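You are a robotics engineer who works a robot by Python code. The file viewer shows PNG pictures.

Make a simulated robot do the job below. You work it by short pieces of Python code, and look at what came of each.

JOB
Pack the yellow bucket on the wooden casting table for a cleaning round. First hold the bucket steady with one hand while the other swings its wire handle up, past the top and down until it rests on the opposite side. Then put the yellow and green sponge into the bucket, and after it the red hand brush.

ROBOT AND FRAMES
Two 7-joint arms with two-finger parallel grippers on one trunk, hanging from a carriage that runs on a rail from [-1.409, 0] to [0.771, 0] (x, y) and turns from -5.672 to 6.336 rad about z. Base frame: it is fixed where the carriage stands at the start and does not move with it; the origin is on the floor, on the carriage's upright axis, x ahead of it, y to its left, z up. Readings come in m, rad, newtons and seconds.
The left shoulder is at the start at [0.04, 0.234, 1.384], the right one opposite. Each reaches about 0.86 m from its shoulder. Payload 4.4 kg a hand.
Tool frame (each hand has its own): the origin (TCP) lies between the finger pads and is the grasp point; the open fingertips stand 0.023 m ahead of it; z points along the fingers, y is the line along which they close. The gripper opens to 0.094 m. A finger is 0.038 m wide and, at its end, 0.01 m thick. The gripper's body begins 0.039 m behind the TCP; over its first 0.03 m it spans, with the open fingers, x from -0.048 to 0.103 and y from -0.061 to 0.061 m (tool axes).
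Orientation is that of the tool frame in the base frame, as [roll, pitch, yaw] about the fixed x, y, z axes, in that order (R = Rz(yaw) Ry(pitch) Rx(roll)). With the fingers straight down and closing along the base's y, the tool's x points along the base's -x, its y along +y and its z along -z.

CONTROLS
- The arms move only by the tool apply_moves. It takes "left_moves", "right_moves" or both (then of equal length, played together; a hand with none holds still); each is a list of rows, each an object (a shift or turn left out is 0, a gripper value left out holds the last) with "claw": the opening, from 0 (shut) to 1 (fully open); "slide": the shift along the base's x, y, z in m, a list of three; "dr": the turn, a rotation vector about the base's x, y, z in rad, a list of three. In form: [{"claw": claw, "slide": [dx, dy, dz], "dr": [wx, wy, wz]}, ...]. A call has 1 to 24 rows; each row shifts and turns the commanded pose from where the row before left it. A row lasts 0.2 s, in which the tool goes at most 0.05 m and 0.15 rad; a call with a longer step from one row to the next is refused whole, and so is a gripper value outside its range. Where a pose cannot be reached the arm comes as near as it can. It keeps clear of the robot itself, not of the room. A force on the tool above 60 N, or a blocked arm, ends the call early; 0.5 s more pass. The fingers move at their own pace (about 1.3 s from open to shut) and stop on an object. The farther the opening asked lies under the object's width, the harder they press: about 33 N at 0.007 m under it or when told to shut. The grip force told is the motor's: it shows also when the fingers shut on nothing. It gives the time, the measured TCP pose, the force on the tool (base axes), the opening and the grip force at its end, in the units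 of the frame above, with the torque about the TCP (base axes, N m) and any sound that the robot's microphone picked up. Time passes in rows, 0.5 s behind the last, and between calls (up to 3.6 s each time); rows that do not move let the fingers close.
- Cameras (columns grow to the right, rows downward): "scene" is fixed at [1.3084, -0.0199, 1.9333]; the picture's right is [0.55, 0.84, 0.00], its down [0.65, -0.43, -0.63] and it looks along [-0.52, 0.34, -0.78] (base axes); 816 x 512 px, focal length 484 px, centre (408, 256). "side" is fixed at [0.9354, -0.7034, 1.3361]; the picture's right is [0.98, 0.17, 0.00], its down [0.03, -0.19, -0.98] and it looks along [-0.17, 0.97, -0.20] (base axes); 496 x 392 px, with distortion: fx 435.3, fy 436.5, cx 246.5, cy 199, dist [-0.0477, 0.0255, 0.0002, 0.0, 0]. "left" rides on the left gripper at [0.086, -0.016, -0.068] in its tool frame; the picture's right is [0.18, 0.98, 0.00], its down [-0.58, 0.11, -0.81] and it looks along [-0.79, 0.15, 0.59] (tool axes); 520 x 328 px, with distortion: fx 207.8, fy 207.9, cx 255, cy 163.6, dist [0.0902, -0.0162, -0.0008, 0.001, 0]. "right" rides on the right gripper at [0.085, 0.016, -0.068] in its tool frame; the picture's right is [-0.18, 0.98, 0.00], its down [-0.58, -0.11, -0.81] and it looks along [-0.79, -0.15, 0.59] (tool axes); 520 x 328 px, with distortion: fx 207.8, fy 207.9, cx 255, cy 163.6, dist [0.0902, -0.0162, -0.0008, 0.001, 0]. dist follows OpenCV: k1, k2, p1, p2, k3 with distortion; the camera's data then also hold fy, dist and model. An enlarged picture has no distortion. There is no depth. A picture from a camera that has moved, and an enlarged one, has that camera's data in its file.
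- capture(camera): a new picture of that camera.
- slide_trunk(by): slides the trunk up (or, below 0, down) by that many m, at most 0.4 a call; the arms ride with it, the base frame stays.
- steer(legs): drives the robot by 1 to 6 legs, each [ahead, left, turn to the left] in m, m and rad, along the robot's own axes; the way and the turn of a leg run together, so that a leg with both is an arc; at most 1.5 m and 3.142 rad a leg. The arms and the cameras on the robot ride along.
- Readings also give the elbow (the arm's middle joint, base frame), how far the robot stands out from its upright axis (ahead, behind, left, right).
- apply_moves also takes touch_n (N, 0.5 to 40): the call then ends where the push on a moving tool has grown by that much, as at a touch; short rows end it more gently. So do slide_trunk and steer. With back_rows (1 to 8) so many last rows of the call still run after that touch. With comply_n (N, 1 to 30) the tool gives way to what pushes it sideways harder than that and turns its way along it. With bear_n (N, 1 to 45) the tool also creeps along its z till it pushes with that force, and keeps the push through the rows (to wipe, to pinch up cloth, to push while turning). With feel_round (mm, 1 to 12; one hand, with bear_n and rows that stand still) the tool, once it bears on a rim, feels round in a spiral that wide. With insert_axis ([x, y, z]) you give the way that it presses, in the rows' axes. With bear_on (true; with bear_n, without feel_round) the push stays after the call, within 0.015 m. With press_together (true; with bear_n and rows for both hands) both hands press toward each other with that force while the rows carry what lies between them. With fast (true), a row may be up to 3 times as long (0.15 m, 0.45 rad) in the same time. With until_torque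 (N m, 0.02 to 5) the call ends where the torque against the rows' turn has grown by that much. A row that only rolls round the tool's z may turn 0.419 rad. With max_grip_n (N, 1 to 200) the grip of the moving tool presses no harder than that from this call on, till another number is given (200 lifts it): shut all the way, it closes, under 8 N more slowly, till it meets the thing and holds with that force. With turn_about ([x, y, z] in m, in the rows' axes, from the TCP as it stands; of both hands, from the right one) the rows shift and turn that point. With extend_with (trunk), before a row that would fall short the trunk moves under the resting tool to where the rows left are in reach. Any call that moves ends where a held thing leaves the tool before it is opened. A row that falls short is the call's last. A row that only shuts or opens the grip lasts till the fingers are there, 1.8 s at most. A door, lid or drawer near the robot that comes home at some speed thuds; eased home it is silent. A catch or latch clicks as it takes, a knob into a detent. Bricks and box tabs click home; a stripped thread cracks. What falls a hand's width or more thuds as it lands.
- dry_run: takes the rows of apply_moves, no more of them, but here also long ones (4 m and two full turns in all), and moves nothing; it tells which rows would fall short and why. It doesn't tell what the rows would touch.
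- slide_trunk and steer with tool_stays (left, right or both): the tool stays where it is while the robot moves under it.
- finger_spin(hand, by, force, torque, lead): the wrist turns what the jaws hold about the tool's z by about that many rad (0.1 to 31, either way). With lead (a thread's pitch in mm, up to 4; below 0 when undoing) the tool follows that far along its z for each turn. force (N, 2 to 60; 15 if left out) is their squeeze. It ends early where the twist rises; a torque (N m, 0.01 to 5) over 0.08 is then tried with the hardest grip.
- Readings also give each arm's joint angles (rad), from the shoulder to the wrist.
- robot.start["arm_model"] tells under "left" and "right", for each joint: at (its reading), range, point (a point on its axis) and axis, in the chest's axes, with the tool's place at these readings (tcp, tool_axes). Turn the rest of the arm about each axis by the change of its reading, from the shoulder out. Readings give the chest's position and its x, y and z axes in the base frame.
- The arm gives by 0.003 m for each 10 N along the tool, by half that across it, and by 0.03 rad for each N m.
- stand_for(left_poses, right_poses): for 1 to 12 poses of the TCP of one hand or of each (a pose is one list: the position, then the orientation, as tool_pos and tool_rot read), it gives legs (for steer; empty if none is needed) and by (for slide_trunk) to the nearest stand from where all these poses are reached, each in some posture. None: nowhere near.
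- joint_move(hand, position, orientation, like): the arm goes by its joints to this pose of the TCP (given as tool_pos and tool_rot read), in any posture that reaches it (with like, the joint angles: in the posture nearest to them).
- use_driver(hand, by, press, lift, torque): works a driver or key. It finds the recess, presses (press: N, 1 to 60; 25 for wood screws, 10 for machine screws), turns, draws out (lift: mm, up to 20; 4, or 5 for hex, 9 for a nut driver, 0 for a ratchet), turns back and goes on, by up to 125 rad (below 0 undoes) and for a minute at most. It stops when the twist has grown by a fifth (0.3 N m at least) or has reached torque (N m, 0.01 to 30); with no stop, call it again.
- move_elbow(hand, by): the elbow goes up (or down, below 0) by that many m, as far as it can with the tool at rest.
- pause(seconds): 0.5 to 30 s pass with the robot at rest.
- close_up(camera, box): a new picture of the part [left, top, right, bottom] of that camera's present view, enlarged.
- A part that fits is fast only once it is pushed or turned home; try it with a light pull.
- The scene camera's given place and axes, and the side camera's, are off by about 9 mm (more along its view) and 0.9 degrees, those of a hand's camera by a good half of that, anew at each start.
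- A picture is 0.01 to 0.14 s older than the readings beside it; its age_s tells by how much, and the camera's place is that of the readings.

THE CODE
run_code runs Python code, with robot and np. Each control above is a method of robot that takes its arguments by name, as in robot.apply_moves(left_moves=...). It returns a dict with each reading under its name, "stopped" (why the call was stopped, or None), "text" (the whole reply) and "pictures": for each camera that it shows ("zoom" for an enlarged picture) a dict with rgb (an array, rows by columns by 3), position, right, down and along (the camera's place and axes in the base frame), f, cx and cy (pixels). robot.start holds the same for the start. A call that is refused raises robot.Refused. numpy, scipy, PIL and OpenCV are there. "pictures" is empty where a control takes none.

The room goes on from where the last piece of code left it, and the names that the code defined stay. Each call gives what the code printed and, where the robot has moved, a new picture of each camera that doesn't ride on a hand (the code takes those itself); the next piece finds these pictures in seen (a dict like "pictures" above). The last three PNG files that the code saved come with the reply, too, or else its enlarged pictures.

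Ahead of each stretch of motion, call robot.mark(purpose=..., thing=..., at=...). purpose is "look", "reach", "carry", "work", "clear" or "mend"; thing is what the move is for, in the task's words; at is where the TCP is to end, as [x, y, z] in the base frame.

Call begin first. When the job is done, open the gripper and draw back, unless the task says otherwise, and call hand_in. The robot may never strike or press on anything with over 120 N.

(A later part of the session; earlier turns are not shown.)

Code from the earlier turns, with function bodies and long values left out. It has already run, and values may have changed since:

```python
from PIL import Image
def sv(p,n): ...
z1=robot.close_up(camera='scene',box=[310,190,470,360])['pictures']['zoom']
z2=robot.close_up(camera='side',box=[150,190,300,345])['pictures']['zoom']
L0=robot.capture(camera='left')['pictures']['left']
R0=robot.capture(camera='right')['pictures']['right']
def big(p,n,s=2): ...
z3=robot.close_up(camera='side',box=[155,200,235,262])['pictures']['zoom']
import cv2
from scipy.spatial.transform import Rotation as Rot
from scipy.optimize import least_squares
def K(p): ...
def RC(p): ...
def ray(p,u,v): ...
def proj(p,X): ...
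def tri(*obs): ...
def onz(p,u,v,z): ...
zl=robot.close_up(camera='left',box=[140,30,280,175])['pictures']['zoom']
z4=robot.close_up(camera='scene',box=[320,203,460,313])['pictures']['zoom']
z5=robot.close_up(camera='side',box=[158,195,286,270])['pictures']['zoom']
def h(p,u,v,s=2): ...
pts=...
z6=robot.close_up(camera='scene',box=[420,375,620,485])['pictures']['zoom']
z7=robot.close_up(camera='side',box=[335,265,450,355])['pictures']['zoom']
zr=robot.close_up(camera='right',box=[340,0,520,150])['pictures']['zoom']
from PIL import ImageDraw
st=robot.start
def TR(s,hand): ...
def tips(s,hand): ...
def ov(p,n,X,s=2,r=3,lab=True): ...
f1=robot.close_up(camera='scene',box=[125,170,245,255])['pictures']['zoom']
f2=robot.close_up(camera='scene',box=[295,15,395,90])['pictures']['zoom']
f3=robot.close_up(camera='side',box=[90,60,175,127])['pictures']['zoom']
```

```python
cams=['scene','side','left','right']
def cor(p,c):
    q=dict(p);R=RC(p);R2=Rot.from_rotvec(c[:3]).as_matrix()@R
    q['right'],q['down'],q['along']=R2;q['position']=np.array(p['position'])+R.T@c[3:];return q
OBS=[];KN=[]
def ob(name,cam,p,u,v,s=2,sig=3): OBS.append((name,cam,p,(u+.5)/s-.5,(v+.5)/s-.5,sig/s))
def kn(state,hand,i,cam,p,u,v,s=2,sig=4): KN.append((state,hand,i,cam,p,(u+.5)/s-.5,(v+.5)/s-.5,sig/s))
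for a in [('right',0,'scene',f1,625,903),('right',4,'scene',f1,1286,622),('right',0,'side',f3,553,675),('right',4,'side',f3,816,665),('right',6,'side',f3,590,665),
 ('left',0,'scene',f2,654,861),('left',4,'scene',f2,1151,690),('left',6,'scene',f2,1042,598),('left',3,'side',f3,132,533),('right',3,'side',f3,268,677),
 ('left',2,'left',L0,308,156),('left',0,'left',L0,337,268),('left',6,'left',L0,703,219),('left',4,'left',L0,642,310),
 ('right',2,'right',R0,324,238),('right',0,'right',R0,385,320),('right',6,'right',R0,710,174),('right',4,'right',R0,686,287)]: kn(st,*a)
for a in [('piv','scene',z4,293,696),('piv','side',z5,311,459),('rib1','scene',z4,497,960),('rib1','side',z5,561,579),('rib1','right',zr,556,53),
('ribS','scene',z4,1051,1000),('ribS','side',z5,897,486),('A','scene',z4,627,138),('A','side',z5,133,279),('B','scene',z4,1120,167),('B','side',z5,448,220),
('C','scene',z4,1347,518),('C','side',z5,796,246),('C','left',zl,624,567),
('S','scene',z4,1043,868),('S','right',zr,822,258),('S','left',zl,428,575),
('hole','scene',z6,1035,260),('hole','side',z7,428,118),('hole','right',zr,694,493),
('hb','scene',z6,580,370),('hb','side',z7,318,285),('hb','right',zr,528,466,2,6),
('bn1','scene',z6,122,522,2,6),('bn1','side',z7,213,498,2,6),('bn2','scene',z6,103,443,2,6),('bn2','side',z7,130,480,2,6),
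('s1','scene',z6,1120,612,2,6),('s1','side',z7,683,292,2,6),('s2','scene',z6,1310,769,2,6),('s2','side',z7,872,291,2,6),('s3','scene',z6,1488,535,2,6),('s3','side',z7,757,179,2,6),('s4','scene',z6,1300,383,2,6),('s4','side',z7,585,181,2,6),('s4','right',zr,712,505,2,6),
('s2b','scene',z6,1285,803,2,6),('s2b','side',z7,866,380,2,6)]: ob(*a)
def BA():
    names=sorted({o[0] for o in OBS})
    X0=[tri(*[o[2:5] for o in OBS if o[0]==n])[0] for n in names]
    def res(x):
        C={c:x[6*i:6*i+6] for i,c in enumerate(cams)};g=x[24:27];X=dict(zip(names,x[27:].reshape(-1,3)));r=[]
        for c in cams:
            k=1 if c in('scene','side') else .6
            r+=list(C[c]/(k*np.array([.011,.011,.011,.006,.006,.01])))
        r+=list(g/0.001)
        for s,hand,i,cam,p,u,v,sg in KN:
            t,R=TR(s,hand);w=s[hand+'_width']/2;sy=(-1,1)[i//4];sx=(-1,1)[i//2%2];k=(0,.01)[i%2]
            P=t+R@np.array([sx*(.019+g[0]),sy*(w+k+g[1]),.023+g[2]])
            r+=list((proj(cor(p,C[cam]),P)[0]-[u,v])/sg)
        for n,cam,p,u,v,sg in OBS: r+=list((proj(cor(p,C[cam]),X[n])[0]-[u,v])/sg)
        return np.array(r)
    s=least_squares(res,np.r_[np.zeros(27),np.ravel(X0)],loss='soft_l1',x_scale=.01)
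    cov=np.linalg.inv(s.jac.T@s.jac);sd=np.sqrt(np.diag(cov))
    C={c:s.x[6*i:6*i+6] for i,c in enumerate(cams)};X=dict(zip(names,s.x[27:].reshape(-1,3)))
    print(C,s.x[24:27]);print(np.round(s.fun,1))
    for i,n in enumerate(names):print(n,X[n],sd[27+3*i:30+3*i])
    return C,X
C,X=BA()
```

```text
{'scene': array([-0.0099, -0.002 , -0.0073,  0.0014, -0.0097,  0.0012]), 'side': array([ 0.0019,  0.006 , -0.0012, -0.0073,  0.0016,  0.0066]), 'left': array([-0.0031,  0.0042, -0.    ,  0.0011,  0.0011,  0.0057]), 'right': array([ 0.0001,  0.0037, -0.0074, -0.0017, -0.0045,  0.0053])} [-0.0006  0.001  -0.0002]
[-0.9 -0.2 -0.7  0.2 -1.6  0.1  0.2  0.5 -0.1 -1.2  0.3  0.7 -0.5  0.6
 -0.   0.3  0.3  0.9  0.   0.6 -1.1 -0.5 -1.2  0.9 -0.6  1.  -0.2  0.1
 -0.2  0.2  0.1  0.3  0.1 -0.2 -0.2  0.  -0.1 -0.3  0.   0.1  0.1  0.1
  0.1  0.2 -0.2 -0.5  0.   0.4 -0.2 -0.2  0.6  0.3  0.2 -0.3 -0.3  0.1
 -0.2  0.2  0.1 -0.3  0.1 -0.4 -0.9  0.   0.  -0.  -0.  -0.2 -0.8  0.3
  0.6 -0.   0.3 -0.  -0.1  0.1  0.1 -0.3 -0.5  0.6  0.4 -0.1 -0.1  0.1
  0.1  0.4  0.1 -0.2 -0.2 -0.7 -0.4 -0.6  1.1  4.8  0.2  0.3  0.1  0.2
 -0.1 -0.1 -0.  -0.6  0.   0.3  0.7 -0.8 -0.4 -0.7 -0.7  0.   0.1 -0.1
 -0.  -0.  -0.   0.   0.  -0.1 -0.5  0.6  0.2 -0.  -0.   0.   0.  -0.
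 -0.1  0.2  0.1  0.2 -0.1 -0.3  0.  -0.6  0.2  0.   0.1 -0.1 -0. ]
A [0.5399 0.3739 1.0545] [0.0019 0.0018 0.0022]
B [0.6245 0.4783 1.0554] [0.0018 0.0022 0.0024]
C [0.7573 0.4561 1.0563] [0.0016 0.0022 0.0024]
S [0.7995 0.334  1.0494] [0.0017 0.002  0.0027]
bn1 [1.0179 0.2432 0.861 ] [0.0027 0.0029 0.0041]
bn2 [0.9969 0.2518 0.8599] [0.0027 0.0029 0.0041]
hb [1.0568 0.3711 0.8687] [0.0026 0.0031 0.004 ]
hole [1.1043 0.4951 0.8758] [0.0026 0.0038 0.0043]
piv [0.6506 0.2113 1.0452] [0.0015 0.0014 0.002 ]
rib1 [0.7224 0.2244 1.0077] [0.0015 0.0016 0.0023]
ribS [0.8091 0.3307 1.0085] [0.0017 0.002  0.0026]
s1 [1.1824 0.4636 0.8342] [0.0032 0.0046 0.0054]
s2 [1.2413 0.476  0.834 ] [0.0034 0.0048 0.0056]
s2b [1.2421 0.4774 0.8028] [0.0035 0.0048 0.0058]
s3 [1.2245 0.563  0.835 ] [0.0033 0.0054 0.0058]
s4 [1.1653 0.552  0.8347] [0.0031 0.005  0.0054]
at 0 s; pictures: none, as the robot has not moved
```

```python
Z4,Z5,ZL,ZR,Z1,Z2,Z3=cor(z4,C['scene']),cor(z5,C['side']),cor(zl,C['left']),cor(zr,C['right']),cor(z1,C['scene']),cor(z2,C['side']),cor(z3,C['side'])
rim=[h(Z4,*q) for q in [(830,71),(600,111),(420,213),(310,353),(281,500),(1050,108),(1250,229),(1350,390),(330,672),(450,795),(600,868)]]+[h(Z5,*q) for q in [(500,190),(300,203),(150,240),(78,300),(700,200),(860,236),(300,382),(450,391),(150,353)]]
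def rr(x): return [np.linalg.norm(onz(*o,x[2])[:2]-x[:2])-x[3] for o in rim]
s=least_squares(rr,[.67,.35,1.07,.13]);print('rim',s.x,s.fun)
rimc=s.x
bot=[h(Z1,*q,1) for q in [(420,470),(370,461),(335,440),(470,459),(505,435)]]+[h(Z2,*q,1) for q in [(245,357),(200,353),(165,341),(290,351),(325,336)]]
def rb(x): return [np.linalg.norm(onz(*o,x[2])[:2]-x[:2])-x[3] for o in bot]
s=least_squares(rb,[.67,.35,.8,.1]);print('bot',s.x,s.fun)
print('far piv',onz(*h(ZL,700,497),1.045))
for z in (1.03,1.04,1.045):
    print(z,onz(*h(ZL,387,175),z),onz(*h(ZL,584,229),z),onz(*h(ZL,381,186),z),onz(*h(ZL,584,246),z))
print(tri(h(ZL,383,186),h(Z3,138,355)), tri(h(ZL,387,175),h(Z3,115,352)))
for q in [(255,209),(300,194),(345,187),(620,270),(660,310),(685,348),(705,390),(712,435),(706,485)]: print(q,onz(*h(ZL,*q),1.04))
```

```text
rim [0.6726 0.3526 1.066  0.136 ] [-0.0003 -0.0002  0.0003  0.0005 -0.0005 -0.0008 -0.0005  0.0005 -0.0001
 -0.0005 -0.0008 -0.0006  0.0019 -0.0009 -0.     -0.0002  0.0009  0.0001
  0.0006  0.0007]
bot [0.6733 0.3536 0.8023 0.1038] [-0.0002 -0.0004  0.0003 -0.0001 -0.0003 -0.0003 -0.0008  0.0006  0.0004
  0.0007]
far piv [0.6976 0.496  1.045 ]
1.03 [0.5325 0.3279 1.03  ] [0.543  0.4156 1.03  ] [0.5384 0.3248 1.03  ] [0.552  0.4162 1.03  ]
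1.04 [0.5262 0.3305 1.04  ] [0.5365 0.416  1.04  ] [0.5319 0.3275 1.04  ] [0.5452 0.4166 1.04  ]
1.045 [0.523  0.3318 1.045 ] [0.5332 0.4163 1.045 ] [0.5287 0.3288 1.045 ] [0.5418 0.4168 1.045 ]
(array([0.5311, 0.3281, 1.0398]), [0.0007, 0.0007]) (array([0.5255, 0.3302, 1.0397]), [0.0009, 0.0009])
(255, 209) [0.5536 0.2711 1.04  ]
(300, 194) [0.5424 0.2921 1.04  ]
(345, 187) [0.5353 0.312  1.04  ]
(620, 270) [0.5548 0.4342 1.04  ]
(660, 310) [0.5738 0.4556 1.04  ]
(685, 348) [0.5944 0.4711 1.04  ]
(705, 390) [0.6199 0.4858 1.04  ]
(712, 435) [0.6515 0.4951 1.04  ]
(706, 485) [0.6921 0.4985 1.04  ]
at 0 s; pictures: none, as the robot has not moved
```

```python
SC=cor(st['pictures']['scene'],C['scene']);SD=cor(st['pictures']['side'],C['side'])
for n,q in dict(back_r=(720,394),back_l=(372,87),front1=(343,510),front2=(195,225),right=(590,510)).items(): print(n,onz(SC,*q,0.802))
print('tower',tri((SC,340,90),(SD,43,194)))
print('casting foot',onz(SD,150,291,.82),onz(SD,137,303,.815),'boss',tri((SC,287,201),(SD,43,281)))
cen=np.array([.6732,.3533,1.045]);a=np.array([.047,.2847,0]);a/=np.linalg.norm(a);e=np.array([a[1],-a[0],0]);zz=np.array([0,0,1.])
def pol(P):
    d=P-cen;return np.round([np.hypot(d[0],d[1]),np.degrees(np.arctan2(d@a,d@e)),d@e,d@a,P[2]],4)
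for n in ['A','B','C','S','piv','rib1','ribS']:print(n,pol(X[n]))
print('outer rim, scene');
for q in [(370,765),(480,856),(620,916),(760,940),(900,941),(1000,933),(1050,922),(1100,900),(1160,858),(1230,790),(1300,712),(1360,590),(1373,480)]: print(pol(onz(*h(Z4,*q),1.055)))
print('top rim, right cam')
for q in [(700,278),(750,308),(800,324),(850,320),(900,308),(1000,279)]: print(pol(onz(*h(ZR,*q),1.064)))
print('grip sil',[pol(onz(*h(ZL,*q),1.04)) for q in [(492,178),(479,226),(400,153),(388,196),(581,208),(570,249)]], zl['f'])
# overlay model
th=np.radians(np.arange(0,360,10))
M=np.r_[[cen+.140*(np.cos(t)*e+np.sin(t)*a)+zz*.011 for t in th],[cen-.145*e+s*a-zz*.005+.01*(np.cos(t)*e+np.sin(t)*zz) for s in(-.043,.043) for t in th[::3]]]
ov(Z3,'o1.png',M,lab=False);ov(ZL,'o2.png',M,lab=False);ov(Z5,'o3.png',M,lab=False)
```

```text
back_r [1.3174 0.8929 0.802 ]
back_l [-0.3334  0.8876  0.802 ]
front1 [ 1.0295 -0.0025  0.802 ]
front2 [0.0379 0.0021 0.802 ]
right [1.3206 0.4336 0.802 ]
tower (array([-0.0012,  0.5844,  1.064 ]), [0.0011, 0.0011])
casting foot [0.4358 0.4237 0.82  ] [0.4277 0.3501 0.815 ] boss (array([0.2003, 0.269 , 0.8951]), [0.0003, 0.0003])
A [   0.1348 -179.3922   -0.1348   -0.0014    1.0545]
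B [  0.1342 120.6649  -0.0684   0.1154   1.0554]
C [ 0.1328 60.0918  0.0662  0.1151  1.0563]
S [0.1278 0.7078 0.1278 0.0016 1.0494]
piv [  0.1438 -89.6536   0.0009  -0.1438   1.0452]
rib1 [  0.138  -59.7278   0.0696  -0.1192   1.0077]
ribS [ 0.1377 -0.0503  0.1377 -0.0001  1.0085]
outer rim, scene
[  0.1395 -75.1346   0.0358  -0.1348   1.055 ]
[  0.1398 -59.0379   0.0719  -0.1199   1.055 ]
[  0.1397 -43.2777   0.1017  -0.0958   1.055 ]
[  0.1395 -29.3236   0.1216  -0.0683   1.055 ]
[  0.1408 -15.8666   0.1354  -0.0385   1.055 ]
[ 0.144  -6.4606  0.1431 -0.0162  1.055 ]
[ 0.1452 -1.6609  0.1451 -0.0042  1.055 ]
[0.1447 3.6313 0.1444 0.0092 1.055 ]
[ 0.142  11.0753  0.1394  0.0273  1.055 ]
[ 0.1383 21.7407  0.1285  0.0512  1.055 ]
[ 0.1381 33.9359  0.1146  0.0771  1.055 ]
[ 0.1386 51.0878  0.087   0.1078  1.055 ]
[ 0.1393 65.929   0.0568  0.1272  1.055 ]
top rim, right cam
[  0.1387 -25.1788   0.1255  -0.059    1.064 ]
[  0.1421 -12.8022   0.1386  -0.0315   1.064 ]
[ 0.1462 -2.7329  0.1461 -0.007   1.064 ]
[0.1454 4.4949 0.1449 0.0114 1.064 ]
[ 0.1429 10.8197  0.1403  0.0268  1.064 ]
[ 0.1406 22.9765  0.1294  0.0549  1.064 ]
grip sil [array([   0.1555, -178.7153,   -0.1555,   -0.0035,    1.04  ]), array([   0.1305, -177.6368,   -0.1304,   -0.0054,    1.04  ]), array([   0.1591, -164.7037,   -0.1534,   -0.042 ,    1.04  ]), array([   0.139 , -160.998 ,   -0.1314,   -0.0452,    1.04  ]), array([  0.1589, 166.9133,  -0.1548,   0.036 ,   1.04  ]), array([  0.1377, 164.8801,  -0.1329,   0.0359,   1.04  ])] 484.5
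at 0 s; pictures: o1.png, o2.png, o3.png
```

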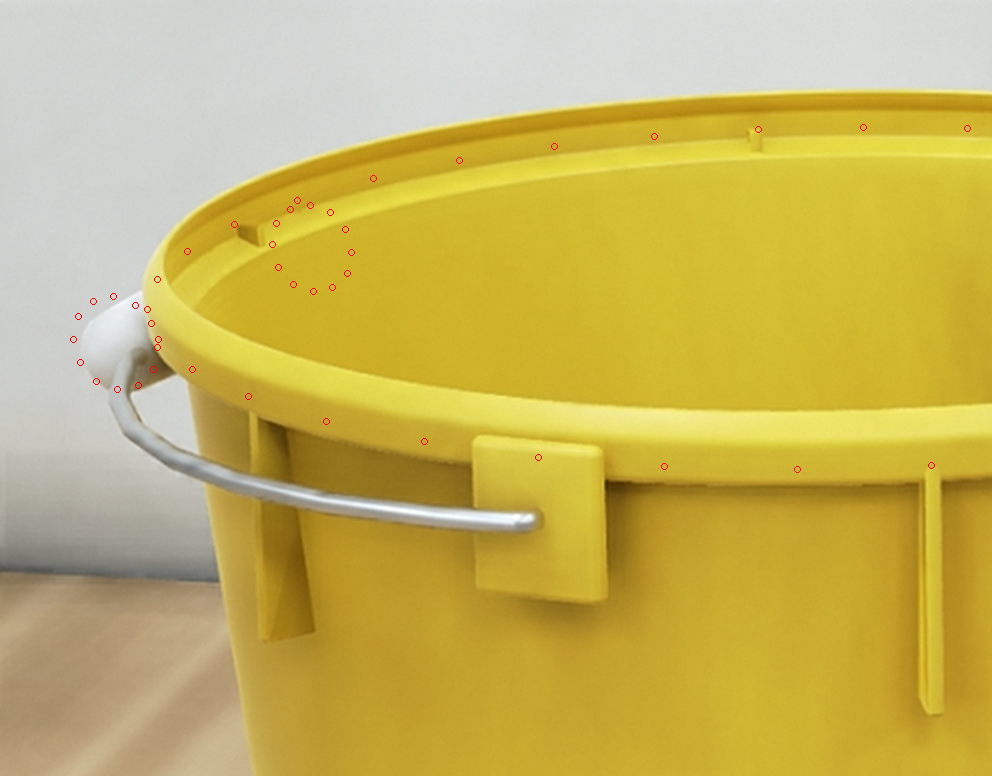

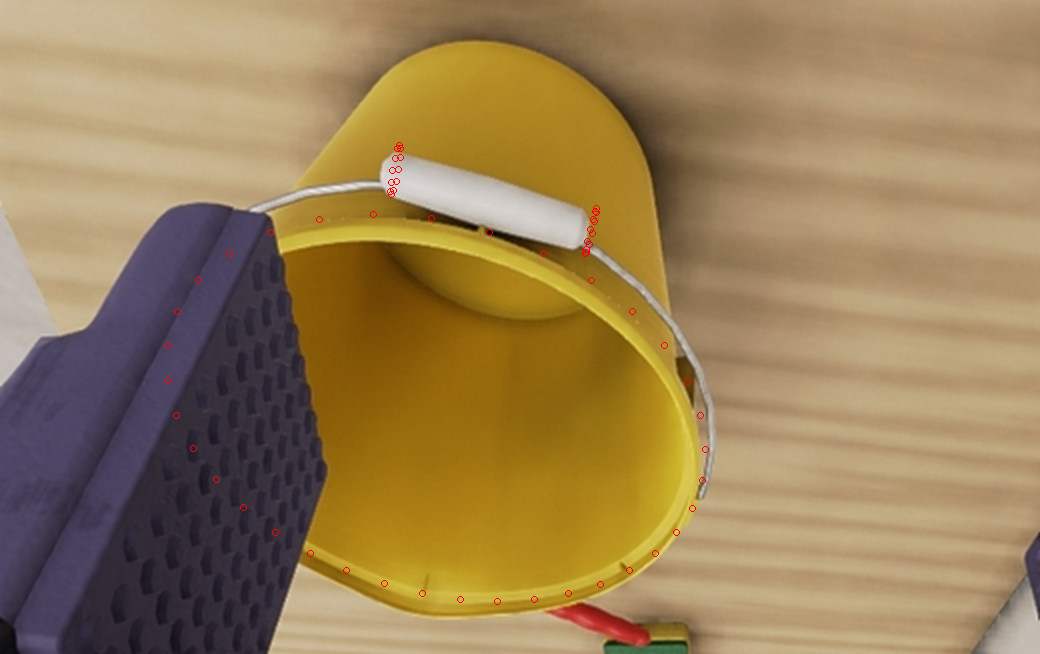

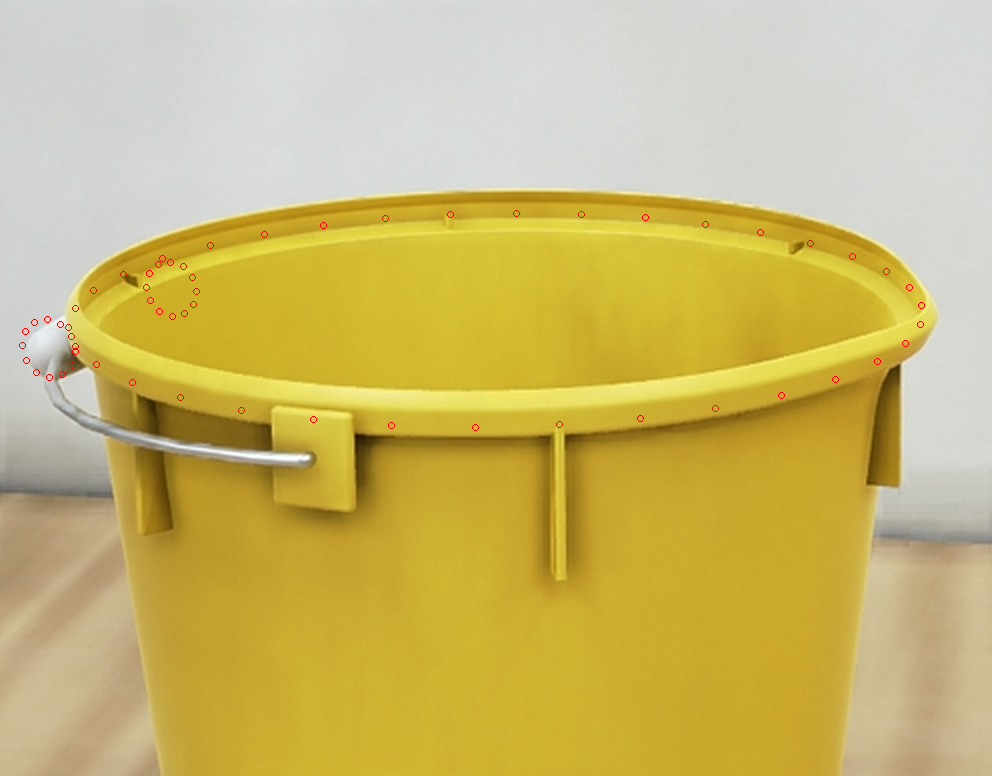

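```python
def silr(p,u,v):
    o,r=ray(p,u,v);t=((cen-o)[:2]@r[:2])/(r[:2]@r[:2]);P=o+t*r;return pol(P)[[0,4]]
print([silr(*h(Z5,*q)) for q in [(96,375),(108,470),(130,600),(157,770),(881,385),(876,500),(860,630),(841,770)]])
AM=st['arm_model']
def fk(hand,q):
    m=AM[hand];R=np.eye(3);t=np.zeros(3);P=[]
    for i in range(7):
        ax=np.array(m['axis'][i]);ax=ax/np.linalg.norm(ax);p=np.array(m['point'][i]);P.append(R@p+t)
        Ri=cv2.Rodrigues(ax*(q[i]-m['at'][i]))[0];t=R@(p-Ri@p)+t;R=R@Ri
    return R@m['tcp']+t,R@np.array(m['tool_axes']).T,np.array(P)
def Rz(t):return Rot.from_euler('z',t).as_matrix()
def ik(hand,stand,p,R,q0,w=.01):
    B=Rz(stand[1]);o=np.array([stand[0],0,stand[2]]);pl=B.T@(p-o);Rl=B.T@R;rg=np.array(AM[hand]['range'])
    def f(q):
        t,Q,_=fk(hand,q);return np.r_[(t-pl)*3,cv2.Rodrigues(Q@Rl.T)[0].ravel(),w*(q-q0)]
    s=least_squares(f,np.clip(q0,rg[:,0]+.051,rg[:,1]-.051),bounds=(rg[:,0]+.05,rg[:,1]-.05),max_nfev=40)
    return s.x,np.linalg.norm(s.fun[:6]),fk(hand,s.x)[2]@B.T+o
def frame(z,x):
    z=z/np.linalg.norm(z);x=x-z*(x@z);x/=np.linalg.norm(x);return np.c_[x,np.cross(z,x),z]
def Rsw(dl,gam=12,side=-1):
    dl=np.radians(dl);g=np.radians(gam);d=np.cos(dl)*e-np.sin(dl)*zz
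    return frame(np.cos(g)*d-side*np.sin(g)*a,side*a)
RG=.143
def gp(th,s=0): th=np.radians(th);return cen+RG*(-np.cos(th)*e+np.sin(th)*zz)+s*a
def nrm(az):az=np.radians(az);return np.cos(az)*e+np.sin(az)*a
def interp(p0,R0,p1,R1,n):
    rv=Rot.from_matrix(R1@R0.T).as_rotvec()
    return [(p0+(p1-p0)*k/n,Rot.from_rotvec(rv*k/n).as_matrix()@R0) for k in range(1,n+1)]
def chain(hand,stand,poses,n=4,q=None):
    q=np.array(AM[hand]['at']) if q is None else q
    t,R,_=fk(hand,q);B=Rz(stand[1]);p=B@t+[stand[0],0,stand[2]];R=B@R
    for P,Q in poses:
        for pp,RR in interp(p,R,P,Q,n): q,er,J=ik(hand,stand,pp,RR,q)
        p,R=P,Q;print('  ',hand,np.round(P,2),'q',np.round(q,2),'err %.3f'%er,'elb',np.round(J[3],2))
    return q
def Rrib(az,pitch=15): n=nrm(az);p=np.radians(pitch);return frame(-n*np.cos(p)-zz*np.sin(p),zz.copy())
def Rrim(az,sg,tilt=8): n=nrm(az);p=np.radians(tilt);return frame(-n*np.sin(p)-zz*np.cos(p),sg*np.cross(zz,n))
for stand in [(.45,.7,1.384),(.55,.9,1.45),(.62,1.2,1.45)]:
    print(stand)
    chain('right',stand,[(gp(t,-.02),Rsw(d)) for t,d in [(0,40),(45,60),(90,90),(135,120),(180,140)]])
    chain('left',stand,[(cen+.15*nrm(120)-.025*zz,Rrib(120)),(cen+.135*nrm(135)+.025*zz,Rrim(135,1))])
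```

```text
[array([0.1319, 1.0396]), array([0.1292, 1.0072]), array([0.1236, 0.9619]), array([0.1168, 0.9016]), array([0.1267, 1.0311]), array([0.1254, 0.9914]), array([0.1204, 0.9456]), array([0.1144, 0.8954])]
(0.45, 0.7, 1.384)
   right [0.53 0.36 1.04] q [ 1.11 -0.35 -1.95  1.54 -2.49  1.96 -2.03] err 0.266 elb [0.76 0.16 1.22]
   right [0.57 0.35 1.15] q [ 1.36 -0.35 -1.73  1.7  -2.11  1.96 -1.89] err 0.018 elb [0.78 0.18 1.31]
   right [0.67 0.33 1.19] q [ 1.3   0.06 -1.43  1.91 -1.98  1.68 -2.07] err 0.000 elb [0.9  0.09 1.29]
   right [0.77 0.32 1.15] q [ 1.05  0.37 -1.21  1.8  -1.7   1.35 -2.5 ] err 0.000 elb [ 0.95 -0.03  1.22]
   right [0.81 0.31 1.04] q [ 0.74  0.35 -0.96  1.49 -1.54  1.34 -2.95] err 0.002 elb [ 0.89 -0.07  1.13]
   left [0.62 0.49 1.02] q [-1.1   1.96  0.43  1.95  2.81 -0.93  1.04] err 0.534 elb [0.22 0.56 1.43]
   left [0.59 0.46 1.07] q [-1.09  2.52  0.34  2.1   1.6  -0.46  1.09] err 0.001 elb [0.41 0.55 1.5 ]
(0.55, 0.9, 1.45)
   right [0.53 0.36 1.04] q [ 0.76 -0.35 -1.85  1.29 -2.81  1.96 -2.06] err 0.327 elb [0.78 0.16 1.2 ]
   right [0.57 0.35 1.15] q [ 1.19 -0.35 -1.8   1.64 -2.19  1.96 -1.71] err 0.092 elb [0.83 0.23 1.32]
   right [0.67 0.33 1.19] q [ 1.17  0.04 -1.54  1.98 -2.15  1.7  -1.77] err 0.000 elb [0.96 0.17 1.3 ]
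   right [0.77 0.32 1.15] q [ 0.95  0.48 -1.36  2.02 -1.97  1.17 -2.17] err 0.000 elb [1.05 0.02 1.25]
   right [0.81 0.31 1.04] q [ 0.69  0.55 -1.26  1.71 -1.58  0.88 -2.78] err 0.000 elb [ 1.03 -0.05  1.2 ]
   left [0.62 0.49 1.02] q [-1.1   2.07  0.32  1.95  2.81 -0.96  0.86] err 0.662 elb [0.25 0.52 1.51]
   left [0.59 0.46 1.07] q [-1.1   2.52  0.25  2.14  1.46 -0.37  0.99] err 0.157 elb [0.4  0.54 1.56]
(0.62, 1.2, 1.45)
   right [0.53 0.36 1.04] q [ 1.02 -0.35 -1.97  1.32 -2.24  1.96 -1.64] err 0.316 elb [0.81 0.27 1.26]
   right [0.57 0.35 1.15] q [ 1.26 -0.35 -1.82  1.57 -1.98  1.96 -1.45] err 0.041 elb [0.82 0.31 1.34]
   right [0.67 0.33 1.19] q [ 1.26  0.11 -1.63  2.08 -2.1   1.68 -1.39] err 0.000 elb [0.99 0.28 1.33]
   right [0.77 0.32 1.15] q [ 1.04  0.65 -1.56  2.25 -2.23  1.05 -1.66] err 0.000 elb [1.14 0.14 1.29]
   right [0.81 0.31 1.04] q [ 0.89  0.8  -1.69  1.99 -1.94  0.39 -2.17] err 0.000 elb [1.16 0.07 1.27]
   left [0.62 0.49 1.02] q [-1.1   2.37  0.38  1.94  2.81 -1.01  0.82] err 0.775 elb [0.28 0.46 1.55]
   left [0.59 0.46 1.07] q [-1.1   2.52  0.4   2.12  1.64 -0.49  0.6 ] err 0.273 elb [0.33 0.47 1.56]
at 0 s; pictures: none, as the robot has not moved
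```

```python
import time
def skew(v):return np.array([[0,-v[2],v[1]],[v[2],0,-v[0]],[-v[1],v[0],0]])
def fkb(hand,q):
    m=AM[hand];N=len(q);R=np.tile(np.eye(3),(N,1,1));t=np.zeros((N,3));P=[];A=[]
    for i in range(7):
        ax=np.array(m['axis'][i]);ax=ax/np.linalg.norm(ax);p=np.array(m['point'][i]);P.append(R@p+t);A.append(R@ax)
        d=(q[:,i]-m['at'][i])[:,None,None];S=skew(ax);Ri=np.eye(3)+np.sin(d)*S+(1-np.cos(d))*(S@S)
        t=np.einsum('nij,nj->ni',R,p-Ri@p)+t;R=R@Ri
    return R@np.array(m['tcp'])+t,R@np.array(m['tool_axes']).T,np.stack(P,1),np.stack(A,1)
def ikb(hand,q,p,R,it=25,k0=.15):
    rg=np.array(AM[hand]['range']);q=q.copy()
    for k in range(it):
        t,Q,P,A=fkb(hand,q);er=np.c_[3*(p-t),Rot.from_matrix(R@Q.transpose(0,2,1)).as_rotvec()]
        J=np.concatenate([3*np.cross(A,t[:,None]-P),A],2).transpose(0,2,1)
        g=k0*(np.exp(-(q-rg[:,0])/.3)-np.exp(-(rg[:,1]-q)/.3))*(k<it-3)
        y=np.linalg.solve(J@J.transpose(0,2,1)+.002*np.eye(6),(er-np.einsum('nij,nj->ni',J,g))[...,None])[...,0]
        dq=np.einsum('nij,ni->nj',J,y)+g;dq/=np.maximum(1,np.abs(dq).max(1,keepdims=True)/.5)
        q=np.clip(q+dq,rg[:,0],rg[:,1])
    mg=np.minimum(q-rg[:,0],rg[:,1]-q).min(1);en=np.linalg.norm(er,axis=1)
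    return q,np.where(en<.01,mg,-en)
def evalpath(hand,stands,poses,ns=10):
    S=np.repeat(np.array(stands),ns,0);B=Rot.from_euler('z',S[:,1:2]).as_matrix();o=np.c_[S[:,0],0*S[:,0],S[:,2]]
    rg=np.array(AM[hand]['range']);rs=np.random.RandomState(0);q=rg.mean(1)+.7*(rs.rand(len(S),7)-.5)*(rg[:,1]-rg[:,0]);mm=np.full(len(S),9.);Q=[]
    for i,(p,R) in enumerate(poses):
        q,m=ikb(hand,q,np.einsum('nji,nj->ni',B,p-o),B.transpose(0,2,1)@R,35 if i==0 else 12,.4);mm=np.minimum(mm,m);Q.append(q)
    mm=mm.reshape(-1,ns);b=mm.argmax(1);Q=np.stack(Q,1).reshape(len(stands),ns,len(poses),7)
    return mm.max(1),Q[np.arange(len(stands)),b]
stands=[(x,hd,z) for x in (.2,.3,.4,.5,.6,.7,.77) for hd in (-.4,0,.4,.8,1.2,1.57,1.9) for z in (1.384,1.55)]
t0=time.time();res={}
sw=[(0,50),(45,65),(90,90),(135,115),(180,130)]
res['Rsw']=evalpath('right',stands,[(gp(t,-.025),Rsw(d,20)) for t,d in sw])
res['Lsw']=evalpath('left',stands,[(gp(t,-.025),Rsw(d,20)) for t,d in sw])
res['LswFar']=evalpath('left',stands,[(gp(t,.025),Rsw(d,15,1)) for t,d in sw])
for hand,az in [('left',120),('left',-120),('right',-120),('right',-60),('right',0)]:
    res[hand[0]+str(az)]=evalpath(hand,stands,[(cen+.15*nrm(az)-.025*zz,Rrib(az))])
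print(time.time()-t0,list(res))
for i,s in enumerate(stands):print(s,' '.join('%5.2f'%res[k][0][i] for k in res))
```

```text
2.0608696937561035 ['Rsw', 'Lsw', 'LswFar', 'l120', 'l-120', 'r-120', 'r-60', 'r0']
(0.2, -0.4, 1.384) -1.50 -0.30  0.15  0.47  0.28  0.15 -0.34 -1.39
(0.2, -0.4, 1.55) -1.55  0.16 -0.09  0.36  0.55 -0.08 -0.59 -1.53
(0.2, 0, 1.384) -0.55  0.01 -0.13  0.76  0.46  0.42  0.15 -0.82
(0.2, 0, 1.55) -0.62 -0.21 -0.28 -0.03  0.55  0.28 -0.25 -0.98
(0.2, 0.4, 1.384) -0.17 -0.23 -0.36  0.59  0.51  0.68  0.83 -0.54
(0.2, 0.4, 1.55) -0.38 -0.41 -0.51 -0.18  0.52  0.59 -0.04 -0.74
(0.2, 0.8, 1.384)  0.23 -0.94 -0.71 -0.13  0.39  0.46  0.94 -0.26
(0.2, 0.8, 1.55) -0.13 -0.96 -0.80 -0.41  0.28  0.87  0.90 -0.50
(0.2, 1.2, 1.384)  0.14 -1.61 -1.34 -0.38  0.15  0.27  0.72 -0.09
(0.2, 1.2, 1.55)  0.31 -1.58 -1.42 -0.60 -0.08  0.84  0.93 -0.33
(0.2, 1.57, 1.384)  0.02 -2.44 -2.23 -0.85 -0.08  0.17  0.67  0.12
(0.2, 1.57, 1.55)  0.31 -2.08 -1.97 -0.94 -0.36  0.57  0.80 -0.22
(0.2, 1.9, 1.384) -0.21 -2.44 -2.71 -1.28 -0.24  0.08  0.38  0.10
(0.2, 1.9, 1.55)  0.18 -2.50 -2.53 -1.35 -0.38  0.44  0.49 -0.25
(0.3, -0.4, 1.384) -1.38 -0.53 -0.06  0.49  0.18  0.24 -0.24 -1.13
(0.3, -0.4, 1.55) -1.46  0.04  0.30  0.40  0.49  0.18 -0.44 -1.36
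(0.3, 0, 1.384) -0.53 -0.38  0.04  0.62  0.29  0.42  0.40 -0.68
(0.3, 0, 1.55) -0.57 -0.20 -0.03  0.52  0.57  0.34 -0.06 -0.84
(0.3, 0.4, 1.384)  0.05  0.00 -0.12  0.78  0.45  0.59  0.85 -0.33
(0.3, 0.4, 1.55) -0.18 -0.20 -0.29 -0.03  0.54  0.55  0.65 -0.56
(0.3, 0.8, 1.384)  0.25 -0.40 -0.44  0.50  0.54  0.43  0.67 -0.06
(0.3, 0.8, 1.55)  0.28 -0.54 -0.54 -0.22  0.49  0.72  0.86 -0.32
(0.3, 1.2, 1.384)  0.22 -0.99 -1.03 -0.19  0.39  0.28  0.48  0.40
(0.3, 1.2, 1.55)  0.25 -1.26 -1.20 -0.42  0.32  0.69  0.83 -0.13
(0.3, 1.57, 1.384) -0.05 -1.93 -1.75 -0.51 -0.27  0.18  0.42  0.59
(0.3, 1.57, 1.55)  0.19 -2.03 -1.39 -0.72  0.17  0.62  0.95 -0.02
(0.3, 1.9, 1.384) -0.29 -1.98 -2.36 -0.73  0.17  0.14  0.34  0.29
(0.3, 1.9, 1.55)  0.08 -2.22 -2.26 -1.03  0.08  0.46  0.55  0.14
(0.4, -0.4, 1.384) -1.15 -0.48 -0.06  0.39  0.18  0.34  0.14 -1.40
(0.4, -0.4, 1.55) -0.98 -0.11  0.17  0.36  0.39  0.30 -0.40 -1.06
(0.4, 0, 1.384) -0.56 -0.62 -0.17  0.43  0.21  0.41  0.52 -0.64
(0.4, 0, 1.55) -0.38  0.00  0.21  0.49  0.56  0.36  0.30 -0.69
(0.4, 0.4, 1.384) -0.25 -0.37  0.04  0.78  0.28  0.52  0.73 -0.13
(0.4, 0.4, 1.55) -0.16  0.11 -0.02  0.53  0.63  0.47  0.70 -0.37
(0.4, 0.8, 1.384)  0.04  0.00 -0.10  0.48  0.38  0.48  0.48  0.48
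(0.4, 0.8, 1.55)  0.12 -0.21 -0.29 -0.08  0.67  0.57  0.89 -0.16
(0.4, 1.2, 1.384) -0.14 -0.93 -0.97 -0.03  0.50  0.37  0.30  0.66
(0.4, 1.2, 1.55)  0.17 -0.96 -0.96 -0.29  0.58  0.64  0.87  0.48
(0.4, 1.57, 1.384) -0.19 -1.43 -1.66 -0.32  0.51  0.28  0.24  0.73
(0.4, 1.57, 1.55)  0.11 -1.73 -1.42 -0.49  0.46  0.60  0.81  0.59
(0.4, 1.9, 1.384) -0.35 -1.55 -1.77 -0.49  0.42  0.22  0.29  0.38
(0.4, 1.9, 1.55) -0.05 -1.81 -2.02 -0.75  0.38  0.51  0.66  0.53
(0.5, -0.4, 1.384) -0.85 -0.83 -0.20  0.33  0.03  0.43  0.27 -1.04
(0.5, -0.4, 1.55) -1.05 -0.28  0.00  0.28  0.26  0.40  0.14 -0.80
(0.5, 0, 1.384) -0.76 -0.54 -0.20  0.29  0.22  0.41  0.54 -0.37
(0.5, 0, 1.55) -0.42 -0.16  0.10  0.48  0.43  0.36  0.42 -0.61
(0.5, 0.4, 1.384) -0.50 -0.84 -0.15  0.65  0.21  0.41  0.56  0.16
(0.5, 0.4, 1.55) -0.42  0.00  0.22  0.54  0.63  0.37  0.72 -0.25
(0.5, 0.8, 1.384) -0.31 -0.36  0.11  0.64  0.23  0.44  0.36  0.79
(0.5, 0.8, 1.55) -0.13  0.12 -0.02  0.33  0.80  0.41  0.91 -0.03
(0.5, 1.2, 1.384)  0.05 -0.27 -0.37  0.34  0.29  0.45  0.21  0.92
(0.5, 1.2, 1.55)  0.12 -0.47 -0.46 -0.17  0.82  0.45  0.79  0.78
(0.5, 1.57, 1.384) -0.18 -0.83 -1.19 -0.15  0.37  0.43  0.15  0.60
(0.5, 1.57, 1.55)  0.14 -0.78 -1.33 -0.39  0.72  0.44  0.73  0.82
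(0.5, 1.9, 1.384) -0.49 -1.13 -1.48 -0.55  0.45  0.38  0.17  0.44
(0.5, 1.9, 1.55) -0.05 -0.89 -1.29 -0.65  0.62  0.39  0.67  0.61
(0.6, -0.4, 1.384) -0.71 -0.84 -0.24  0.27 -0.09  0.55  0.38 -0.65
(0.6, -0.4, 1.55) -0.57 -0.42 -0.28  0.18  0.17  0.47  0.31 -0.79
(0.6, 0, 1.384) -0.64 -0.99 -0.35  0.13  0.11  0.42  0.55 -0.43
(0.6, 0, 1.55) -0.51 -0.33  0.00  0.37  0.30  0.33  0.48 -0.56
(0.6, 0.4, 1.384) -0.62 -0.78 -0.24  0.42  0.22  0.32  0.47  0.25
(0.6, 0.4, 1.55) -0.56 -0.17  0.10  0.48  0.49  0.24  0.64 -0.17
(0.6, 0.8, 1.384) -0.56 -0.67  0.00  0.55  0.17  0.27  0.33  0.74
(0.6, 0.8, 1.55) -0.61  0.03  0.29  0.42  0.63  0.21  0.86  0.46
(0.6, 1.2, 1.384) -0.29 -0.24  0.16  0.34  0.17  0.24  0.21  0.76
(0.6, 1.2, 1.55) -0.26  0.04 -0.14 -0.09  0.75  0.21  0.79  0.77
(0.6, 1.57, 1.384) -0.26 -0.36 -0.48 -0.03  0.23  0.23  0.15  0.54
(0.6, 1.57, 1.55)  0.05 -0.37 -0.98 -0.28  0.80  0.22  0.74  0.87
(0.6, 1.9, 1.384) -0.53 -0.71 -1.01 -0.29  0.31  0.20  0.15  0.43
(0.6, 1.9, 1.55)  0.06 -0.60 -1.46 -0.46  0.84  0.22  0.74  0.66
(0.7, -0.4, 1.384) -0.45 -0.57 -0.35  0.17 -0.25  0.62  0.47 -0.69
(0.7, -0.4, 1.55) -0.25 -0.11  0.15 -0.01  0.13  0.51  0.43 -0.96
(0.7, 0, 1.384) -0.50 -0.61 -0.32  0.33  0.00  0.41  0.52 -0.30
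(0.7, 0, 1.55) -2.23 -0.34  0.01  0.34  0.19  0.26  0.50 -0.50
(0.7, 0.4, 1.384) -0.74 -1.23 -0.34  0.22  0.22  0.21  0.47  0.23
(0.7, 0.4, 1.55) -0.65 -0.34  0.00  0.40  0.38  0.05  0.59 -0.23
(0.7, 0.8, 1.384) -0.87 -0.59 -0.55  0.54  0.20  0.08  0.38  0.62
(0.7, 0.8, 1.55) -0.70 -0.15  0.16  0.38  0.53 -0.18  0.64  0.42
(0.7, 1.2, 1.384) -0.72 -0.37  0.19  0.30  0.14  0.02  0.31  0.68
(0.7, 1.2, 1.55) -0.54  0.08  0.33 -0.04  0.72 -0.20  0.64  0.72
(0.7, 1.57, 1.384) -0.22  0.00  0.03  0.05  0.16  0.02  0.25  0.46
(0.7, 1.57, 1.55) -0.39  0.09 -0.15 -0.23  0.75 -0.06  0.82  0.86
(0.7, 1.9, 1.384) -0.42 -0.32 -0.49 -0.25  0.25  0.02  0.23  0.33
(0.7, 1.9, 1.55)  0.09 -0.07 -0.46 -0.40  0.82  0.03  0.80  0.78
(0.77, -0.4, 1.384) -0.21 -0.78 -0.34  0.05 -0.38  0.56  0.55 -0.55
(0.77, -0.4, 1.55) -0.36  0.00  0.16 -0.13  0.13  0.49  0.50 -1.10
(0.77, 0, 1.384) -0.49 -0.60 -0.35  0.40 -0.13  0.38  0.52 -0.24
(0.77, 0, 1.55) -0.94 -0.29  0.08  0.22  0.15  0.15  0.50 -0.77
(0.77, 0.4, 1.384) -0.70 -0.81 -0.34  0.11  0.19  0.11  0.51  0.18
(0.77, 0.4, 1.55) -1.86 -0.28  0.00  0.29  0.31 -0.42  0.53 -0.25
(0.77, 0.8, 1.384) -1.01 -0.88 -0.41  0.40  0.27 -0.15  0.48  0.53
(0.77, 0.8, 1.55) -0.99 -0.26  0.10  0.31  0.52 -0.83  0.57  0.35
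(0.77, 1.2, 1.384) -1.02 -0.42  0.14  0.26  0.17 -0.29  0.42  0.68
(0.77, 1.2, 1.55) -0.92 -0.02  0.33 -0.03  0.75 -0.65  0.64  0.72
(0.77, 1.57, 1.384) -0.57 -0.05  0.20  0.01  0.18 -0.25  0.37  0.46
(0.77, 1.57, 1.55) -0.97  0.19  0.16 -0.22  0.76 -0.51  0.70  0.87
(0.77, 1.9, 1.384) -0.53 -0.08 -0.18 -0.28  0.27 -0.17  0.33  0.31
(0.77, 1.9, 1.55) -0.32  0.11 -0.31 -0.40  0.81 -0.24  0.72  0.78
at 0 s; pictures: none, as the robot has not moved
```

```python
stands=[(x,hd,z) for x in (.22,.26,.3,.34) for hd in (.6,.7,.8,.9) for z in (1.384,1.44)]
res={}
sw=[(0,45),(45,62),(90,90),(135,118),(180,135)]
for g in (30,40,50): res['R%d'%g]=evalpath('right',stands,[(gp(t,-.035),Rsw(d,g)) for t,d in sw],16)
res['R40f']=evalpath('right',stands,[(gp(t,-.035),Rsw(d,40)@np.diag([-1,-1,1])) for t,d in sw],16)
res['l']=evalpath('left',stands,[(cen+.19*nrm(120)-.025*zz,Rrib(120,10)),(cen+.15*nrm(120)-.025*zz,Rrib(120,10)),(cen+.135*nrm(145)+.025*zz,Rrim(145,1))],24)
print(list(res))
for i,s in enumerate(stands):print(s,' '.join('%5.2f'%res[k][0][i] for k in res))
i=stands.index((.3,.7,1.384));print(res['R40'][1][i].round(2));print(res['R40f'][1][i].round(2));print(res['l'][1][i].round(2))
```

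```text
['R30', 'R40', 'R50', 'R40f', 'l']
(0.22, 0.6, 1.384)  0.26  0.40  0.51  0.12 -0.04
(0.22, 0.6, 1.44)  0.36  0.47  0.54  0.12 -0.12
(0.22, 0.7, 1.384)  0.16  0.33  0.44  0.14 -0.10
(0.22, 0.7, 1.44)  0.31  0.47  0.53  0.14 -0.17
(0.22, 0.8, 1.384)  0.20  0.30  0.37  0.16 -0.15
(0.22, 0.8, 1.44)  0.27  0.45  0.46  0.15 -0.23
(0.22, 0.9, 1.384)  0.14  0.28  0.30  0.17 -0.22
(0.22, 0.9, 1.44)  0.25  0.42  0.39  0.16 -0.29
(0.26, 0.6, 1.384)  0.21  0.32  0.48  0.14  0.36
(0.26, 0.6, 1.44)  0.28  0.42  0.48  0.09 -0.05
(0.26, 0.7, 1.384)  0.19  0.29  0.42  0.18 -0.03
(0.26, 0.7, 1.44)  0.26  0.40  0.50  0.10 -0.11
(0.26, 0.8, 1.384)  0.20  0.26  0.35  0.21 -0.10
(0.26, 0.8, 1.44)  0.25  0.41  0.43  0.12 -0.17
(0.26, 0.9, 1.384)  0.15  0.25  0.28  0.22 -0.15
(0.26, 0.9, 1.44)  0.22  0.39  0.35  0.14 -0.22
(0.3, 0.6, 1.384)  0.15  0.27  0.42  0.10  0.47
(0.3, 0.6, 1.44)  0.24  0.34  0.41  0.08  0.26
(0.3, 0.7, 1.384)  0.15  0.26  0.39  0.16  0.35
(0.3, 0.7, 1.44)  0.24  0.36  0.45  0.12 -0.04
(0.3, 0.8, 1.384)  0.16  0.25  0.31  0.21 -0.02
(0.3, 0.8, 1.44)  0.21  0.38  0.37  0.15 -0.11
(0.3, 0.9, 1.384)  0.17  0.20  0.23  0.21 -0.08
(0.3, 0.9, 1.44)  0.16  0.33  0.30  0.04 -0.17
(0.34, 0.6, 1.384)  0.10  0.21  0.34  0.03  0.51
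(0.34, 0.6, 1.44)  0.19  0.29  0.36  0.03  0.40
(0.34, 0.7, 1.384)  0.08  0.22  0.34  0.08  0.43
(0.34, 0.7, 1.44)  0.21  0.32  0.40  0.08  0.26
(0.34, 0.8, 1.384)  0.12  0.20  0.26  0.13  0.31
(0.34, 0.8, 1.44)  0.15  0.34  0.32  0.13 -0.04
(0.34, 0.9, 1.384)  0.14  0.14  0.19  0.18 -0.02
(0.34, 0.9, 1.44)  0.10  0.29  0.25  0.19 -0.10
[[ 0.21 -0.11 -1.1   1.81 -0.73 -1.49 -0.01]
 [ 0.37 -0.12 -0.93  2.06 -0.33 -1.75 -0.07]
 [ 0.64  0.16 -0.71  2.07  0.49 -1.69  0.3 ]
 [ 0.66  0.41 -0.61  1.78  1.12 -1.31  0.26]
 [ 0.61  0.43 -0.64  1.41  1.51 -1.12 -0.06]]
[[ 1.44 -0.24 -2.24  1.81 -2.65  1.69  1.38]
 [ 1.64  0.02 -2.03  2.06 -2.52  1.48  1.39]
 [ 1.58  0.48 -1.81  2.07 -2.32  0.99  1.16]
 [ 1.47  0.69 -1.79  1.78 -1.55  0.49  0.48]
 [ 1.07  0.65 -1.49  1.41 -0.96  0.62 -0.24]]
[[ 1.06  0.44 -1.61  0.56 -0.29  1.66 -2.12]
 [ 1.04  0.49 -1.55  0.77 -0.34  1.5  -2.06]
 [ 1.49  0.69 -1.91  1.8  -1.68  1.08 -1.92]]
at 0 s; pictures: none, as the robot has not moved
```

```python
def evalcont(hand,stands,poses,q0=None,n=8,k0=.25):
    S=np.array(stands);B=Rot.from_euler('z',S[:,1:2]).as_matrix();o=np.c_[S[:,0],0*S[:,0],S[:,2]]
    q=np.tile(AM[hand]['at'] if q0 is None else q0,(len(S),1));p0,R0,_,_=fkb(hand,q);Q=[];MM=[]
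    for i,(p,R) in enumerate(poses):
        p1=np.einsum('nji,nj->ni',B,p-o);R1=B.transpose(0,2,1)@R;rv=Rot.from_matrix(R1@R0.transpose(0,2,1)).as_rotvec()
        nn=n*3 if i==0 else n
        for k in range(1,nn+1): q,m=ikb(hand,q,p0+(p1-p0)*k/nn,Rot.from_rotvec(rv*k/nn).as_matrix()@R0,6,k0)
        p0,R0=p1,R1;Q.append(q);MM.append(m)
    return np.array(MM).T,np.stack(Q,1)
stands=[(x,hd,z) for x in (.25,.3,.35,.4,.5,.6) for hd in (0,.2,.4,.6,.8) for z in (1.384,1.45,1.52)]
res={};FL=np.diag([-1,-1,1])
res['R45']=evalcont('right',stands,[(gp(t,-.035),Rsw(d,45)) for t,d in sw])
res['L45']=evalcont('left',stands,[(gp(t,.035),Rsw(d,45,1)) for t,d in sw])
res['L45f']=evalcont('left',stands,[(gp(t,.035),Rsw(d,45,1)@FL) for t,d in sw])
res['L25']=evalcont('left',stands,[(gp(t,.035),Rsw(d,25,1)) for t,d in sw])
res['L25f']=evalcont('left',stands,[(gp(t,.035),Rsw(d,25,1)@FL) for t,d in sw])
res['l']=evalcont('left',stands,[(cen+.18*nrm(120)-.025*zz,Rrib(120,10)),(cen+.15*nrm(120)-.025*zz,Rrib(120,10)),(cen+.135*nrm(145)+.025*zz,Rrim(145,1))])
res['r']=evalcont('right',stands,[(cen+.18*nrm(-120)-.025*zz,Rrib(-120,10)),(cen+.15*nrm(-120)-.025*zz,Rrib(-120,10)),(cen+.135*nrm(-145)+.025*zz,Rrim(-145,-1))])
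print(list(res))
for i,s in enumerate(stands):
    v=[res[k][0][i].min() for k in res]
    if max(v[:5])>.12:print(s,' '.join('%5.2f'%x for x in v))
i=stands.index((.3,.6,1.384));print(res['R45'][1][i].round(2));print(res['l'][1][i].round(2))
```

```text
['R45', 'L45', 'L45f', 'L25', 'L25f', 'l', 'r']
(0.3, 0, 1.384) -0.92 -0.07  0.01 -0.62  0.14 -0.19 -0.17
(0.35, 0, 1.52) -0.89  0.17 -0.64 -1.29 -0.72  0.31 -0.17
(0.35, 0.2, 1.384) -0.39 -0.11 -0.04 -0.71  0.14 -0.85 -0.04
(0.4, 0, 1.52) -1.03  0.30 -0.85 -0.86 -0.89  0.19 -0.19
(0.4, 0.2, 1.52) -0.73 -0.49 -0.03  0.29 -0.30  0.36 -0.07
(0.4, 0.4, 1.384) -0.30  0.01  0.12  0.15  0.15 -0.90 -0.05
(0.4, 0.4, 1.45) -0.39 -0.04  0.06  0.15  0.16 -1.15  0.12
(0.5, 0.2, 1.384) -0.81  0.06  0.14 -0.31 -0.05 -0.40 -0.32
(0.5, 0.4, 1.52) -0.76 -0.22  0.10  0.26  0.00 -1.30  0.01
(0.5, 0.6, 1.384) -0.42  0.02  0.21  0.11  0.11 -0.84  0.03
(0.5, 0.6, 1.45) -0.47 -0.05  0.21  0.06  0.20 -1.09  0.11
(0.5, 0.6, 1.52) -0.55 -0.02  0.14  0.12  0.24 -1.35  0.14
(0.5, 0.8, 1.384) -0.28  0.08 -1.09  0.14 -1.09 -0.97 -0.06
(0.5, 0.8, 1.45) -0.26  0.01 -1.25  0.13 -1.24 -1.18  0.05
(0.6, 0.4, 1.384) -0.93  0.04  0.13 -0.04 -0.04 -0.15 -0.90
(0.6, 0.6, 1.384) -0.75 -0.13  0.20  0.03  0.03 -0.64 -0.78
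(0.6, 0.6, 1.45) -0.83 -0.43  0.21 -0.32 -0.05 -0.94 -0.13
(0.6, 0.6, 1.52) -0.89 -0.34  0.28 -0.75 -0.09 -1.23 -0.06
(0.6, 0.8, 1.384) -0.58  0.00  0.26  0.05  0.12 -0.79 -0.67
(0.6, 0.8, 1.45) -0.63 -0.08  0.26 -0.09  0.21 -1.03 -0.61
(0.6, 0.8, 1.52) -0.70 -0.09  0.24 -0.06  0.30 -1.28  0.05
[[ 1.44 -0.31 -2.27  1.79 -2.76  1.62 -1.77]
 [ 1.64 -0.05 -2.04  2.03 -2.63  1.41 -1.76]
 [ 1.56  0.38 -1.8   2.02 -2.41  0.92 -1.98]
 [ 1.44  0.57 -1.78  1.72 -1.6   0.42 -2.66]
 [ 0.76  0.42 -0.92  1.34 -1.47  0.9  -3.  ]]
[[-1.15  2.28  0.92  1.34  2.86 -1.17  0.83]
 [-1.15  2.3   0.94  1.41  2.86 -1.08  0.83]
 [-1.15  2.57  0.47  1.89  1.81 -0.5   1.25]]
at 0 s; pictures: none, as the robot has not moved
```

```python
stands=[(x,hd,z) for x in (.2,.25,.3,.35,.4,.45,.5) for hd in (0,.2,.4,.5,.6,.7,.8) for z in (1.384,1.44)]
res={}
res['R45']=evalpath('right',stands,[(gp(t,-.035),Rsw(d,45)) for t,d in sw],24)
res['R45f']=evalpath('right',stands,[(gp(t,-.035),Rsw(d,45)@FL) for t,d in sw],24)
res['l']=evalpath('left',stands,[(cen+.18*nrm(120)-.025*zz,Rrib(120,10)),(cen+.15*nrm(120)-.025*zz,Rrib(120,10)),(cen+.135*nrm(145)+.025*zz,Rrim(145,1))],24)
res['L40']=evalpath('left',stands,[(gp(t,.035),Rsw(d,40,1)) for t,d in sw],24)
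res['L40f']=evalpath('left',stands,[(gp(t,.035),Rsw(d,40,1)@FL) for t,d in sw],24)
res['r']=evalpath('right',stands,[(cen+.18*nrm(-120)-.025*zz,Rrib(-120,10)),(cen+.15*nrm(-120)-.025*zz,Rrib(-120,10)),(cen+.135*nrm(-145)+.025*zz,Rrim(-145,-1))],24)
print(list(res))
for i,s in enumerate(stands):
    v=[res[k][0][i] for k in res]
    if max(min(max(v[:2]),v[2]),min(max(v[3:5]),v[5]))>.22:print(s,' '.join('%5.2f'%x for x in v))
i=stands.index((.3,.6,1.384))
for k in ['R45','R45f','l']:print(res[k][1][i].round(2))
```

```text
['R45', 'R45f', 'l', 'L40', 'L40f', 'r']
(0.25, 0.4, 1.384)  0.32  0.07  0.56 -0.33 -0.33  0.06
(0.25, 0.4, 1.44)  0.32  0.07  0.43 -0.34 -0.34  0.05
(0.25, 0.5, 1.384)  0.39  0.10  0.49 -0.37 -0.37  0.13
(0.25, 0.6, 1.384)  0.42  0.10  0.35 -0.42 -0.42  0.18
(0.3, 0.4, 1.384)  0.24  0.03  0.47 -0.20 -0.20  0.16
(0.3, 0.4, 1.44)  0.27  0.04  0.53 -0.25 -0.25  0.13
(0.3, 0.5, 1.384)  0.32  0.05  0.54 -0.24 -0.24  0.21
(0.3, 0.5, 1.44)  0.33  0.06  0.45 -0.29 -0.29  0.19
(0.3, 0.6, 1.384)  0.34  0.09  0.48 -0.33 -0.33  0.27
(0.3, 0.6, 1.44)  0.35  0.07  0.33 -0.35 -0.35  0.24
(0.3, 0.7, 1.384)  0.34  0.13  0.40 -0.38 -0.38  0.32
(0.35, 0.5, 1.44)  0.26  0.03  0.50 -0.18 -0.18  0.25
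(0.35, 0.6, 1.384)  0.25  0.03  0.49 -0.20 -0.20  0.35
(0.35, 0.6, 1.44)  0.31  0.04  0.45 -0.25 -0.25  0.31
(0.35, 0.7, 1.384)  0.27  0.06  0.47 -0.25 -0.25  0.37
(0.35, 0.7, 1.44)  0.35  0.05  0.33 -0.29 -0.29  0.36
(0.35, 0.8, 1.384)  0.28  0.11  0.38 -0.34 -0.34  0.33
(0.4, 0.6, 1.44)  0.23 -0.05  0.45 -0.13 -0.13  0.28
(0.4, 0.7, 1.384)  0.23  0.10  0.44 -0.13 -0.13  0.29
(0.4, 0.7, 1.44)  0.28 -0.04  0.42 -0.19 -0.19  0.34
(0.4, 0.8, 1.384)  0.22  0.04  0.46 -0.21 -0.21  0.25
(0.4, 0.8, 1.44)  0.29  0.03  0.35 -0.25 -0.25  0.29
(0.45, 0.8, 1.44)  0.23  0.16  0.40 -0.13 -0.13  0.22
[[ 0.37 -0.06 -1.3   1.79 -0.59 -1.47  0.14]
 [ 0.51 -0.06 -1.1   2.03 -0.19 -1.65  0.1 ]
 [ 0.72  0.17 -0.86  2.02  0.52 -1.51  0.35]
 [ 0.73  0.37 -0.75  1.72  1.13 -1.16  0.25]
 [ 0.68  0.36 -0.77  1.34  1.55 -1.01 -0.11]]
[[ 1.43 -0.3  -2.26  1.79 -2.77  1.62  1.35]
 [ 1.62 -0.05 -2.03  2.03 -2.63  1.42  1.36]
 [ 1.54  0.39 -1.79  2.02 -2.41  0.93  1.15]
 [ 1.49  0.56 -1.84  1.72 -1.56  0.38  0.48]
 [ 1.06  0.53 -1.48  1.34 -0.96  0.59 -0.28]]
[[ 0.96  0.65 -1.42  0.83 -0.39  1.53 -2.06]
 [ 0.94  0.66 -1.4   0.93 -0.41  1.44 -2.03]
 [ 1.39  0.85 -1.78  1.89 -1.75  1.15 -1.88]]
at 0 s; pictures: none, as the robot has not moved
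```

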